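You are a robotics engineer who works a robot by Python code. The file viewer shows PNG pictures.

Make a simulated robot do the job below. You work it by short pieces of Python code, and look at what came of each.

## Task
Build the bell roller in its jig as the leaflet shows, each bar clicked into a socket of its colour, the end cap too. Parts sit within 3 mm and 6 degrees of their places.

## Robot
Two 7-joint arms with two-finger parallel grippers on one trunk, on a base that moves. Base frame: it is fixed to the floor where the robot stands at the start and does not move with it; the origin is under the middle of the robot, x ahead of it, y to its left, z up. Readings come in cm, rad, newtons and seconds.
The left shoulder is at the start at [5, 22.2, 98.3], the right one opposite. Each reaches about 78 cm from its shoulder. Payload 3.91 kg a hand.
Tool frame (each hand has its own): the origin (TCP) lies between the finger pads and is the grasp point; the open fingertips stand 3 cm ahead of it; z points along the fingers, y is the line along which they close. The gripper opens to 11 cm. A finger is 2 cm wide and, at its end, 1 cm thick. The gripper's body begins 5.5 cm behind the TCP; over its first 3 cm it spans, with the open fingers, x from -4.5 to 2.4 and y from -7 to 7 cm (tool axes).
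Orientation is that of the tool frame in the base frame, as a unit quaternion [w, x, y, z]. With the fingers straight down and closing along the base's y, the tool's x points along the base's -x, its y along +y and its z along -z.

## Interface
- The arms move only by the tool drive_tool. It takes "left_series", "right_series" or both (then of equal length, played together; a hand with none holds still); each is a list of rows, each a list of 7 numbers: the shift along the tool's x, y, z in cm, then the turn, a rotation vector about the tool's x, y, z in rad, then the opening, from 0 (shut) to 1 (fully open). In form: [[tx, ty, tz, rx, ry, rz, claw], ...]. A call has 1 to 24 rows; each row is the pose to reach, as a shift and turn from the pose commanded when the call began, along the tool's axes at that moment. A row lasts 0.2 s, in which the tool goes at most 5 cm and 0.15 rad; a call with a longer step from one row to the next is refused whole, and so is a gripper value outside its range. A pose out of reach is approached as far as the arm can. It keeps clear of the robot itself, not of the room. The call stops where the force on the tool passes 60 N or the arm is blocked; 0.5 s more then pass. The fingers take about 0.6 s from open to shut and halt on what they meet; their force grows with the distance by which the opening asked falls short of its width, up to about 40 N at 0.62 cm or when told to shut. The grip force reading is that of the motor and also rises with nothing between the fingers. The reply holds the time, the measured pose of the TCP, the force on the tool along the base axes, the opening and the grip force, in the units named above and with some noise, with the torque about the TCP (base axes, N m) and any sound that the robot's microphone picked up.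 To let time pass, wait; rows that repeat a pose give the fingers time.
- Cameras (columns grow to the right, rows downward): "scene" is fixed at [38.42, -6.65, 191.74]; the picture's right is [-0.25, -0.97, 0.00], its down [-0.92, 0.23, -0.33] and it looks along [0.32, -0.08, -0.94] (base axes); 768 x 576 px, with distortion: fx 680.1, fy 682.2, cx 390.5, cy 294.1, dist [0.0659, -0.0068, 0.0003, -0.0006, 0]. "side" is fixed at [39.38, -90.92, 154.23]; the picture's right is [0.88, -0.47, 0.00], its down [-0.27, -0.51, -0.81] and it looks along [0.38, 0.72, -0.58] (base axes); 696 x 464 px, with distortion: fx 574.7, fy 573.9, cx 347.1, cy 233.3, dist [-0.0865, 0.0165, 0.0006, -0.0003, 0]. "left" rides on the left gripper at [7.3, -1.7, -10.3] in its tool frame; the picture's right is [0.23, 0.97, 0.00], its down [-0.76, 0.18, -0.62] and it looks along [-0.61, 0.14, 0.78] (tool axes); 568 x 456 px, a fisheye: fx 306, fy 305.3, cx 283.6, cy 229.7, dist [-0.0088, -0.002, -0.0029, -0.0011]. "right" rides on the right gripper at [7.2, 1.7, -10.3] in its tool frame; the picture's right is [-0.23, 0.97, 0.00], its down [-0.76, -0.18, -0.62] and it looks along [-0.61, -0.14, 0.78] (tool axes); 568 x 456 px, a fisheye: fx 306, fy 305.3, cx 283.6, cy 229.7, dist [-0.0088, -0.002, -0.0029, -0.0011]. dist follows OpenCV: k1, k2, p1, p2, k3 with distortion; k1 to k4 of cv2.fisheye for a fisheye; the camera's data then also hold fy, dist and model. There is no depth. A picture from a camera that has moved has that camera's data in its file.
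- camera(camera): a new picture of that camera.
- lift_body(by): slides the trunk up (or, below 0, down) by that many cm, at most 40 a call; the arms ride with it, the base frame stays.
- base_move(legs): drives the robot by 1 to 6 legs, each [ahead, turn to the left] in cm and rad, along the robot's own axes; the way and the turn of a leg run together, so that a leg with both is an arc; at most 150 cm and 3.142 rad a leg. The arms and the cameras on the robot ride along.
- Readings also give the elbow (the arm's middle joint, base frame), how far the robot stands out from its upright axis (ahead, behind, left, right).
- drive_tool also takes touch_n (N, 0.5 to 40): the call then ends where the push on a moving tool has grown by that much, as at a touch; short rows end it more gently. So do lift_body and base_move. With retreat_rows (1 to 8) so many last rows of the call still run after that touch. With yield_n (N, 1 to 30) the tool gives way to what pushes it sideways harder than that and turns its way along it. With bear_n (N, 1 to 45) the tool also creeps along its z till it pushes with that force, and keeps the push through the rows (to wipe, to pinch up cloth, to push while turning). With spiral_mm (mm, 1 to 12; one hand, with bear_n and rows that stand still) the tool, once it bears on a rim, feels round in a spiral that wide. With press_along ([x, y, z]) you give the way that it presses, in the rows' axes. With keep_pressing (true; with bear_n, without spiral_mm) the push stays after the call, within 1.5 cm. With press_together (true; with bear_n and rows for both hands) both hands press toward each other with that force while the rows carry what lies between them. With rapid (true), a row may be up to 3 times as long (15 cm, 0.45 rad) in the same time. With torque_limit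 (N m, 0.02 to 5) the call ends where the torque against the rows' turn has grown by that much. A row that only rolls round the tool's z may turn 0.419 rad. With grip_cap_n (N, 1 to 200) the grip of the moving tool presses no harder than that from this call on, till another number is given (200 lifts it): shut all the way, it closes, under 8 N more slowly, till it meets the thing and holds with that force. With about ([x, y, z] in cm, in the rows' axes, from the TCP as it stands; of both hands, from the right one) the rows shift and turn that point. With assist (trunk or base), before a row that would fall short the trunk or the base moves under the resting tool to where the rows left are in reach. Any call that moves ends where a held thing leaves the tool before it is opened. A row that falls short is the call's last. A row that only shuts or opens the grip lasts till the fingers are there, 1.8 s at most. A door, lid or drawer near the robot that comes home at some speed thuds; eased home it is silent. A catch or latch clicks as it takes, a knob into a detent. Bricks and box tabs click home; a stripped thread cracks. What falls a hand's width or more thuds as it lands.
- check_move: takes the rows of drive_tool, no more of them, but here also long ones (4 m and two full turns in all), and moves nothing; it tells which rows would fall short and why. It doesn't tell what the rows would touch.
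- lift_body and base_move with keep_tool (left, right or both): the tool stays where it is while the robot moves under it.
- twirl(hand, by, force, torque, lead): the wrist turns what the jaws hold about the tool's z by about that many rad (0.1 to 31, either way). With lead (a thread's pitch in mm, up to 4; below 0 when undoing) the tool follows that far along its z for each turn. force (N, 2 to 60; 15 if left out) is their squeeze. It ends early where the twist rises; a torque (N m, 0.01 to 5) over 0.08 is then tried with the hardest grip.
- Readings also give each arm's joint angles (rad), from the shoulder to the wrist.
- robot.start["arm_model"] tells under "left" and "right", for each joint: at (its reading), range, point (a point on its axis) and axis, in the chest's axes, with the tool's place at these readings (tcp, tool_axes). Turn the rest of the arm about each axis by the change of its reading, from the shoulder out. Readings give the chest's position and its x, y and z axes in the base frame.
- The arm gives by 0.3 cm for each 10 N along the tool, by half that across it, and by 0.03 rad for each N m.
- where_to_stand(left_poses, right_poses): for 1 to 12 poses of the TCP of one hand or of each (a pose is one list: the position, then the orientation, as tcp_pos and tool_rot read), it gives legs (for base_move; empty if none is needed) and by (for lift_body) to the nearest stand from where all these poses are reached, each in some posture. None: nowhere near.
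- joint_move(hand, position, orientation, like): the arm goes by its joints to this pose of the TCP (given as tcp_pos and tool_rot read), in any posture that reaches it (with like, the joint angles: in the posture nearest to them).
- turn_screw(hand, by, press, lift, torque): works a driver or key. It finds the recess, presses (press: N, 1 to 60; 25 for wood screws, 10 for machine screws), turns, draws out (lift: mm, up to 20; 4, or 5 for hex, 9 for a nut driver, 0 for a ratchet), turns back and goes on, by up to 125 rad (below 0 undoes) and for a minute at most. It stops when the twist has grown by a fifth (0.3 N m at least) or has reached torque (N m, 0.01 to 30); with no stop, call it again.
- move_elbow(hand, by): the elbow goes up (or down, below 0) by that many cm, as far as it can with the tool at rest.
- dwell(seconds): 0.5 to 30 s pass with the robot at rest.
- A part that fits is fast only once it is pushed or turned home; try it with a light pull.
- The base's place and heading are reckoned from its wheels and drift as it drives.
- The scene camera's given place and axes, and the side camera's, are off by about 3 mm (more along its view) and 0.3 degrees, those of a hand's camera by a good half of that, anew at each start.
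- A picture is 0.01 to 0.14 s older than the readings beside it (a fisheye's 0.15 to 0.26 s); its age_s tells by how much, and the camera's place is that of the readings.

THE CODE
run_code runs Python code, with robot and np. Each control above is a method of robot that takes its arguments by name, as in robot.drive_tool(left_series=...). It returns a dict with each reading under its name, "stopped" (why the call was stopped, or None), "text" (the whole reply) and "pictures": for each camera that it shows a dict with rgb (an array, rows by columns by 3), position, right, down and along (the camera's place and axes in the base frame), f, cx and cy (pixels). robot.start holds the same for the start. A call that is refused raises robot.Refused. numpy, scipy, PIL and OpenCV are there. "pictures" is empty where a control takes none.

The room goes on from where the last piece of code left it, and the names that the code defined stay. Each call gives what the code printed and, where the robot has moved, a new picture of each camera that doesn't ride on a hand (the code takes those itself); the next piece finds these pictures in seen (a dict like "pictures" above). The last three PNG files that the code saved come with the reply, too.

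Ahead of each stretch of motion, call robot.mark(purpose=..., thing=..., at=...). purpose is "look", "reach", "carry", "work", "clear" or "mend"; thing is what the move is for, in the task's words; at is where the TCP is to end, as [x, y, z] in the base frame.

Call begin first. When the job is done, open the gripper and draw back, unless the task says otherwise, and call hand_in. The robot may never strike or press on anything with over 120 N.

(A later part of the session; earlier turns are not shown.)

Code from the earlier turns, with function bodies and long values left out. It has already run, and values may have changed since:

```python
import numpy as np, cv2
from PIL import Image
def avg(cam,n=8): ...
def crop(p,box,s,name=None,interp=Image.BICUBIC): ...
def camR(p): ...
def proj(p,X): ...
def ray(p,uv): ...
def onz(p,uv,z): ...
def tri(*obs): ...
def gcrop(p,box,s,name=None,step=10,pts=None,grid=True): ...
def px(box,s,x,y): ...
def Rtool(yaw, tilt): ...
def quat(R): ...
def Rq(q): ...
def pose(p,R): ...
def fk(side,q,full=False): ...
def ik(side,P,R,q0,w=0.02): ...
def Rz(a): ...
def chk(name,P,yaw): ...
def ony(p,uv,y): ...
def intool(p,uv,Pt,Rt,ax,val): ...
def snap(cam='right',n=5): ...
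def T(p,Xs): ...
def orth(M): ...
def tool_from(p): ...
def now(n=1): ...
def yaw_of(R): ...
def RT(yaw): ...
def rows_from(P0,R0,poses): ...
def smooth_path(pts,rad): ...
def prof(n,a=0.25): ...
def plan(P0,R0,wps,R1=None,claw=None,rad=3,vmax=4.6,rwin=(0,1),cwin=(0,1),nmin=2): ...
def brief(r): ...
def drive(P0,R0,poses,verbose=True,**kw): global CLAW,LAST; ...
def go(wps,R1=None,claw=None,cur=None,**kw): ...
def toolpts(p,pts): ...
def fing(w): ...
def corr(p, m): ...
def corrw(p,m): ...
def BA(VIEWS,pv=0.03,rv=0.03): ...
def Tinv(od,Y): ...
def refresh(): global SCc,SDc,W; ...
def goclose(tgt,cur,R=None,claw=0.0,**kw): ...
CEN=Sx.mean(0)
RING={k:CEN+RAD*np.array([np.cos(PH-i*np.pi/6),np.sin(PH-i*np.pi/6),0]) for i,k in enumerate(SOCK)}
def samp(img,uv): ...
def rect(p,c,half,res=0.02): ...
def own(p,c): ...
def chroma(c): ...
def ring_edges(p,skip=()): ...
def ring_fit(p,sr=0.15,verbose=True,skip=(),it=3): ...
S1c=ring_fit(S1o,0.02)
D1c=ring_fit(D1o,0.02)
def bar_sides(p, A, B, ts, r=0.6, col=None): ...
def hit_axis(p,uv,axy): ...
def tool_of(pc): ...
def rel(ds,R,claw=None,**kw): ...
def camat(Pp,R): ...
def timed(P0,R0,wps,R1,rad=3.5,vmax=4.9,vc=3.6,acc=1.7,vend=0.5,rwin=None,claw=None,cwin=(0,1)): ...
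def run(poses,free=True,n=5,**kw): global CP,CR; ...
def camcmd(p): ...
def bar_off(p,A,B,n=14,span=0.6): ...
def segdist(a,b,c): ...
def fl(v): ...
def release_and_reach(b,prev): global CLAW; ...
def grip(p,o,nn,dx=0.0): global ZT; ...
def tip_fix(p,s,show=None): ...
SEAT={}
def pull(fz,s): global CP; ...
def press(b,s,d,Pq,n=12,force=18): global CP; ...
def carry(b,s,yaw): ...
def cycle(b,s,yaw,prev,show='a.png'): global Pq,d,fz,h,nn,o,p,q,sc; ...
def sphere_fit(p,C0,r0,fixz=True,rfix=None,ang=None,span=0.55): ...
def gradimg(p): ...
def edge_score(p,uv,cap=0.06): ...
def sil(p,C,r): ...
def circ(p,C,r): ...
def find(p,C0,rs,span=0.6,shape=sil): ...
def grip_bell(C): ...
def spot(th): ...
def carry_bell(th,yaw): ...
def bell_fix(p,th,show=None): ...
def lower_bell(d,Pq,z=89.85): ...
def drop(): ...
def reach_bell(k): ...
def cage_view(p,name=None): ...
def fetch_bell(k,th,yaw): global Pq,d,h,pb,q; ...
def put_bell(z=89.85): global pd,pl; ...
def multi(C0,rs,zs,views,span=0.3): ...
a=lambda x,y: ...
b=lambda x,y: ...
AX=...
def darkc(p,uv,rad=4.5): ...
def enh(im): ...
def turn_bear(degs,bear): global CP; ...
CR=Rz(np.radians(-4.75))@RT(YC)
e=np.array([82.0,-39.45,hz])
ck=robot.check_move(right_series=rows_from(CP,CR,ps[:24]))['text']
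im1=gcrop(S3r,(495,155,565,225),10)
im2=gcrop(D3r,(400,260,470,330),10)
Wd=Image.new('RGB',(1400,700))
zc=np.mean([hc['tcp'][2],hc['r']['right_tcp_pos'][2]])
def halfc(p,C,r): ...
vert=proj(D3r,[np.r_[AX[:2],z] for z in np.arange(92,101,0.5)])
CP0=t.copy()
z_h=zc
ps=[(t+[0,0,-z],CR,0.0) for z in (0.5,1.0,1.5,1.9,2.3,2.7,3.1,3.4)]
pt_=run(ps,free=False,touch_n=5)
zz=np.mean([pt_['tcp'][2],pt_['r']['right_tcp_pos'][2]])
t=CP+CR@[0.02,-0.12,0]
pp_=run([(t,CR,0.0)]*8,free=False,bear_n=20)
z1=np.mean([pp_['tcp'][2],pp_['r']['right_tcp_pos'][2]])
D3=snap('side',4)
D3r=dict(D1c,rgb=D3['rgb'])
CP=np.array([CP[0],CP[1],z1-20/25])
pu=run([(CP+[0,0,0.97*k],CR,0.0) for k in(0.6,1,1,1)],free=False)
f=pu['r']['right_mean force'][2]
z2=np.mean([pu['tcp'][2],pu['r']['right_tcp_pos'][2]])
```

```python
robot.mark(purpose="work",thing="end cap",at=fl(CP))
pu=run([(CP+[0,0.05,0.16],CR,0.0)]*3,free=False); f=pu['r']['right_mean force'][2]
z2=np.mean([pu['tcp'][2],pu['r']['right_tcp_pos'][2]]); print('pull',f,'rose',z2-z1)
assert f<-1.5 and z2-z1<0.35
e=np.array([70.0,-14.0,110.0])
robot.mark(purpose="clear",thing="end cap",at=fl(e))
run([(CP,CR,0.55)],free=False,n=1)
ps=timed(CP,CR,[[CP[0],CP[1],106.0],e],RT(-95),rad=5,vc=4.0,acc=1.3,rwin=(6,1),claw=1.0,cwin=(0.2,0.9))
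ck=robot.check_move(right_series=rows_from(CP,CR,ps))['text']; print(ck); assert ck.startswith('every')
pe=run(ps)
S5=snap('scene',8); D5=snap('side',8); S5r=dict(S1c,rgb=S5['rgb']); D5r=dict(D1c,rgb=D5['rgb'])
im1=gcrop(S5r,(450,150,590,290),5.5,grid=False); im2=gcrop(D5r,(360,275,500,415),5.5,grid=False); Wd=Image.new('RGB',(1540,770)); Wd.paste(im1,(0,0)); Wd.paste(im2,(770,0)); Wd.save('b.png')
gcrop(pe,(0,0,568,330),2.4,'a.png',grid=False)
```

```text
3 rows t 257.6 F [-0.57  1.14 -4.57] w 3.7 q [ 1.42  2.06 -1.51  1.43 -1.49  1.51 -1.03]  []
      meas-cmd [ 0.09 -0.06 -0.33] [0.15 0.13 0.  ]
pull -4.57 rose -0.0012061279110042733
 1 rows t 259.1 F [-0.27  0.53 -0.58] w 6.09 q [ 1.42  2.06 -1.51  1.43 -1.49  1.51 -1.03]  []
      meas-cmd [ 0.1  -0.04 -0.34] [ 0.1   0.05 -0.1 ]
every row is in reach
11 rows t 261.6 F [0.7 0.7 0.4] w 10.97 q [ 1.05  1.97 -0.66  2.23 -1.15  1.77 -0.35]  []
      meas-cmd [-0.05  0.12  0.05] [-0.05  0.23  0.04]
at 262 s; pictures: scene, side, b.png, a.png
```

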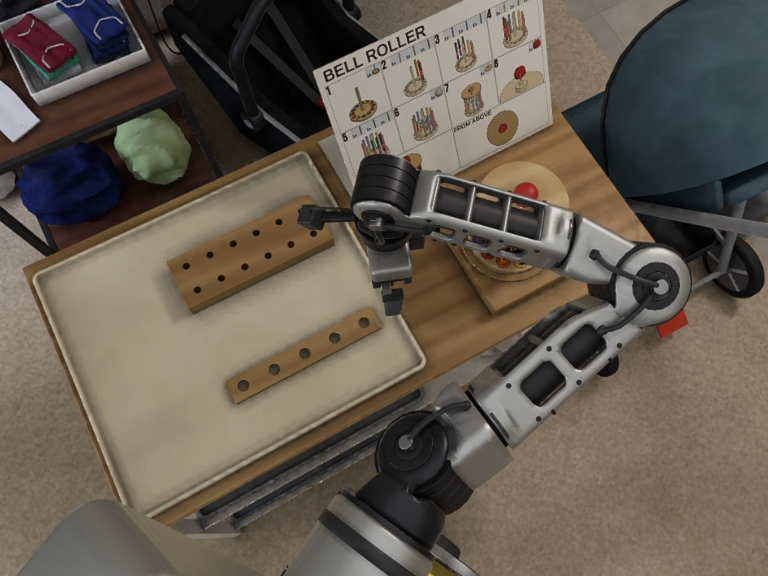

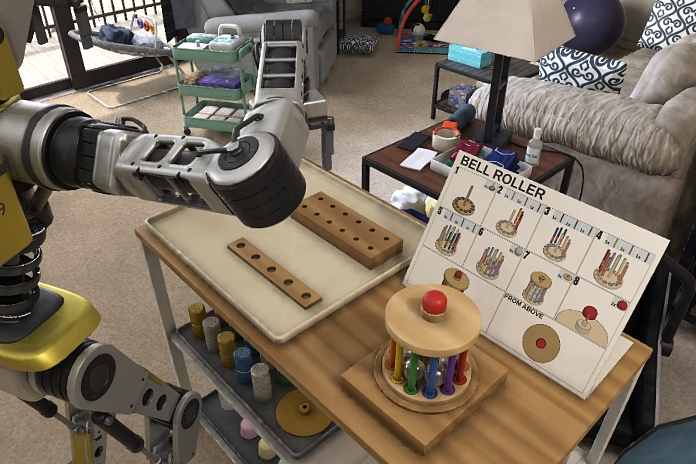

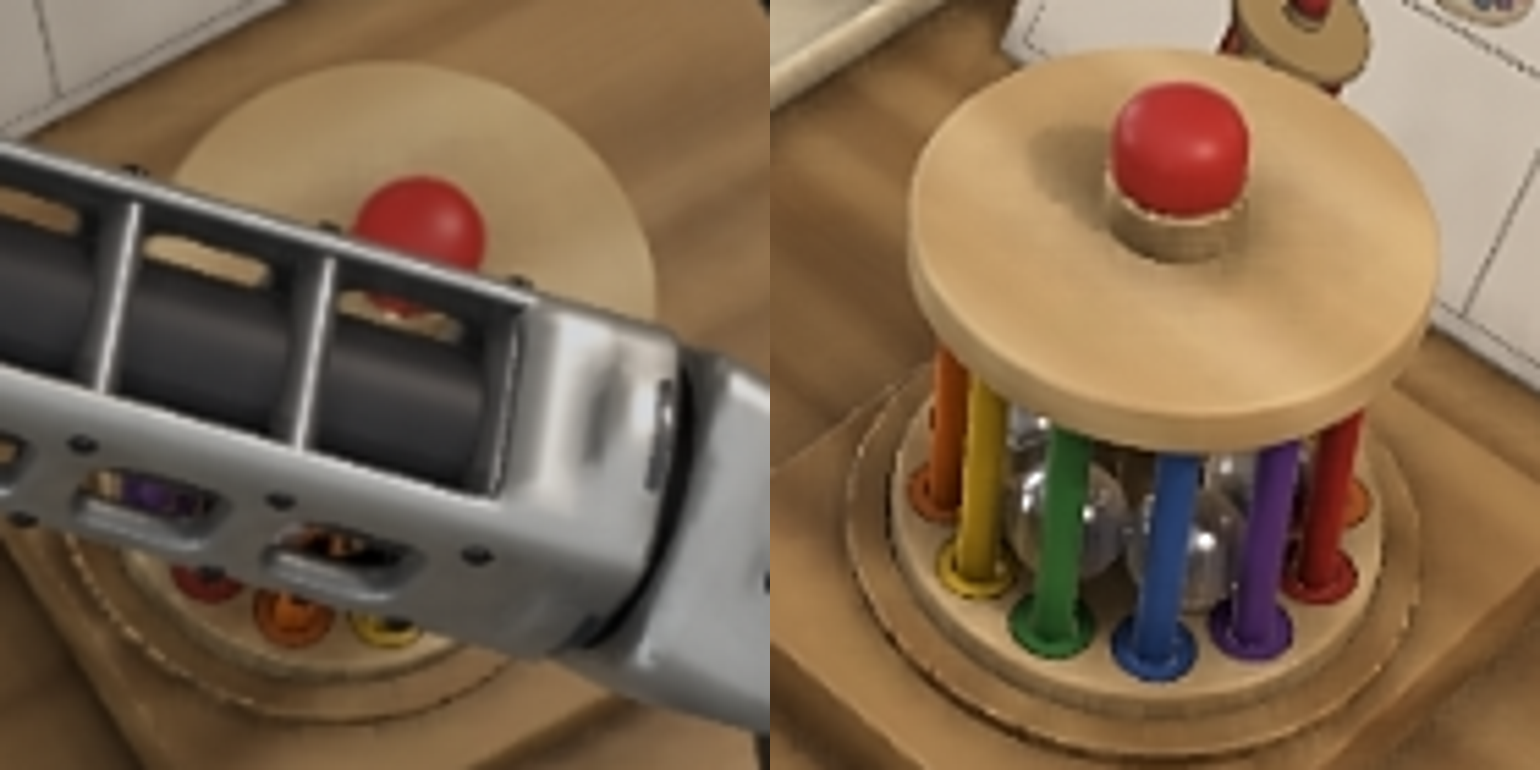

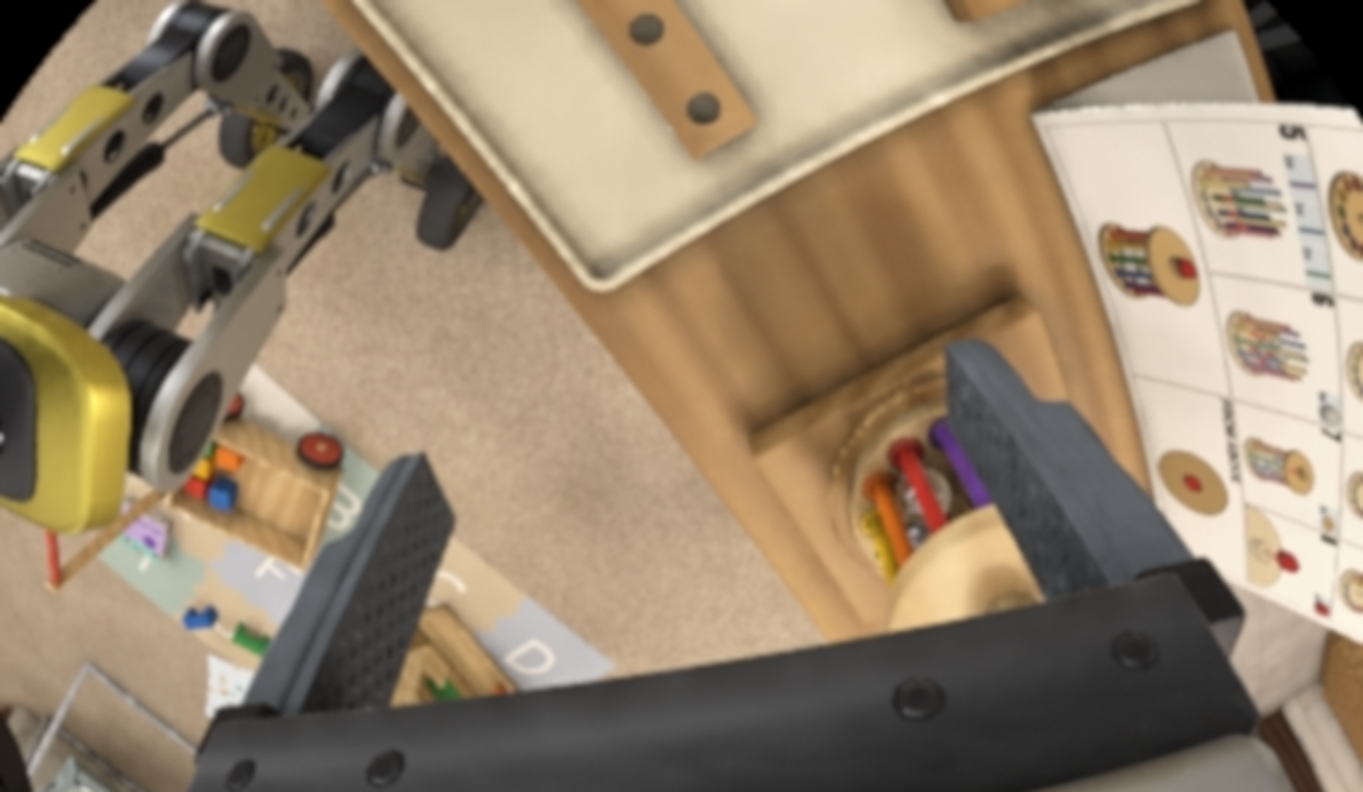

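```python
chk=ring_fit(D5r,0.02)
s_,Cf,rf=find(D5r,np.r_[AX[:2],92.05],[7.3,7.4,7.5],span=0.3,shape=circ); print('top disc vs axle',Cf[:2]-AX[:2],rf,s_)
pts=np.vstack([circ(D5r,np.r_[AX[:2],92.05],7.45),circ(D5r,np.r_[AX[:2],93.7],1.85)[::3]]+[circ(D5r,RING[k],1.26)[::6] for k in('Yn','Gr','Br','Pr','Rr')])
gcrop(D5r,(360,275,500,415),7,'a.png',pts=pts,grid=False)
print(SEAT)
```

```text
ring: n 96 [ 0  5 10 22 21 19 13  6  0  0  0  0] rms 0.022 d [ 0.08  0.24 -0.21] [ 0.    0.01 -0.02]
top disc vs axle [ 0.06 -0.08] 7.4 0.9291870217564249
{'Of': (True, np.float64(91.43887229298417)), 'Rr': (True, np.float64(91.53132722260493)), 'Pl': (True, np.float64(91.46650619916487)), 'Bl': (True, np.float64(91.39296695402558)), 'Gl': (True, np.float64(91.46311444370298)), 'Yn': (True, np.float64(91.53890738505727)), 'On': (True, np.float64(91.53519333999412)), 'Rl': (True, np.float64(91.42520403634985)), 'Pr': (True, np.float64(91.4902421882208)), 'Br': (True, np.float64(91.4123458412559)), 'Gr': (True, np.float64(91.42927488535888))}
at 262 s; pictures: a.png
```

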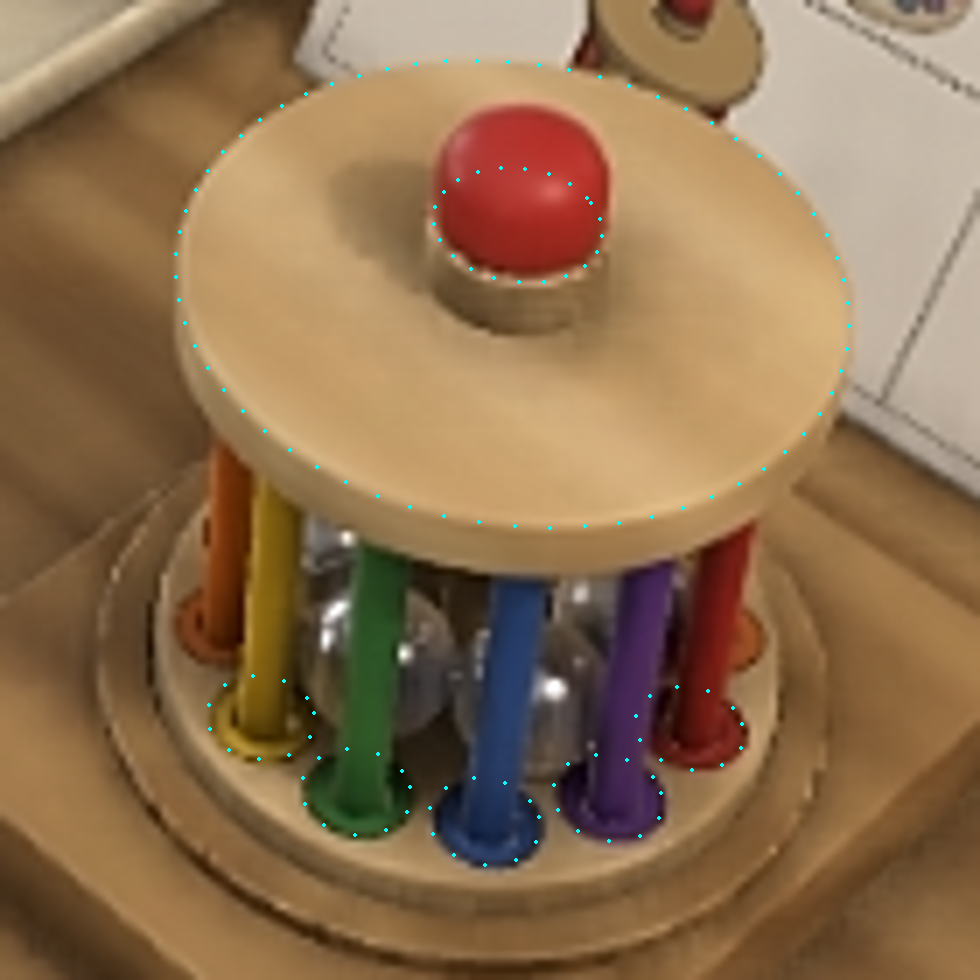

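Request:
hand_in()

```text
Handed in.
```

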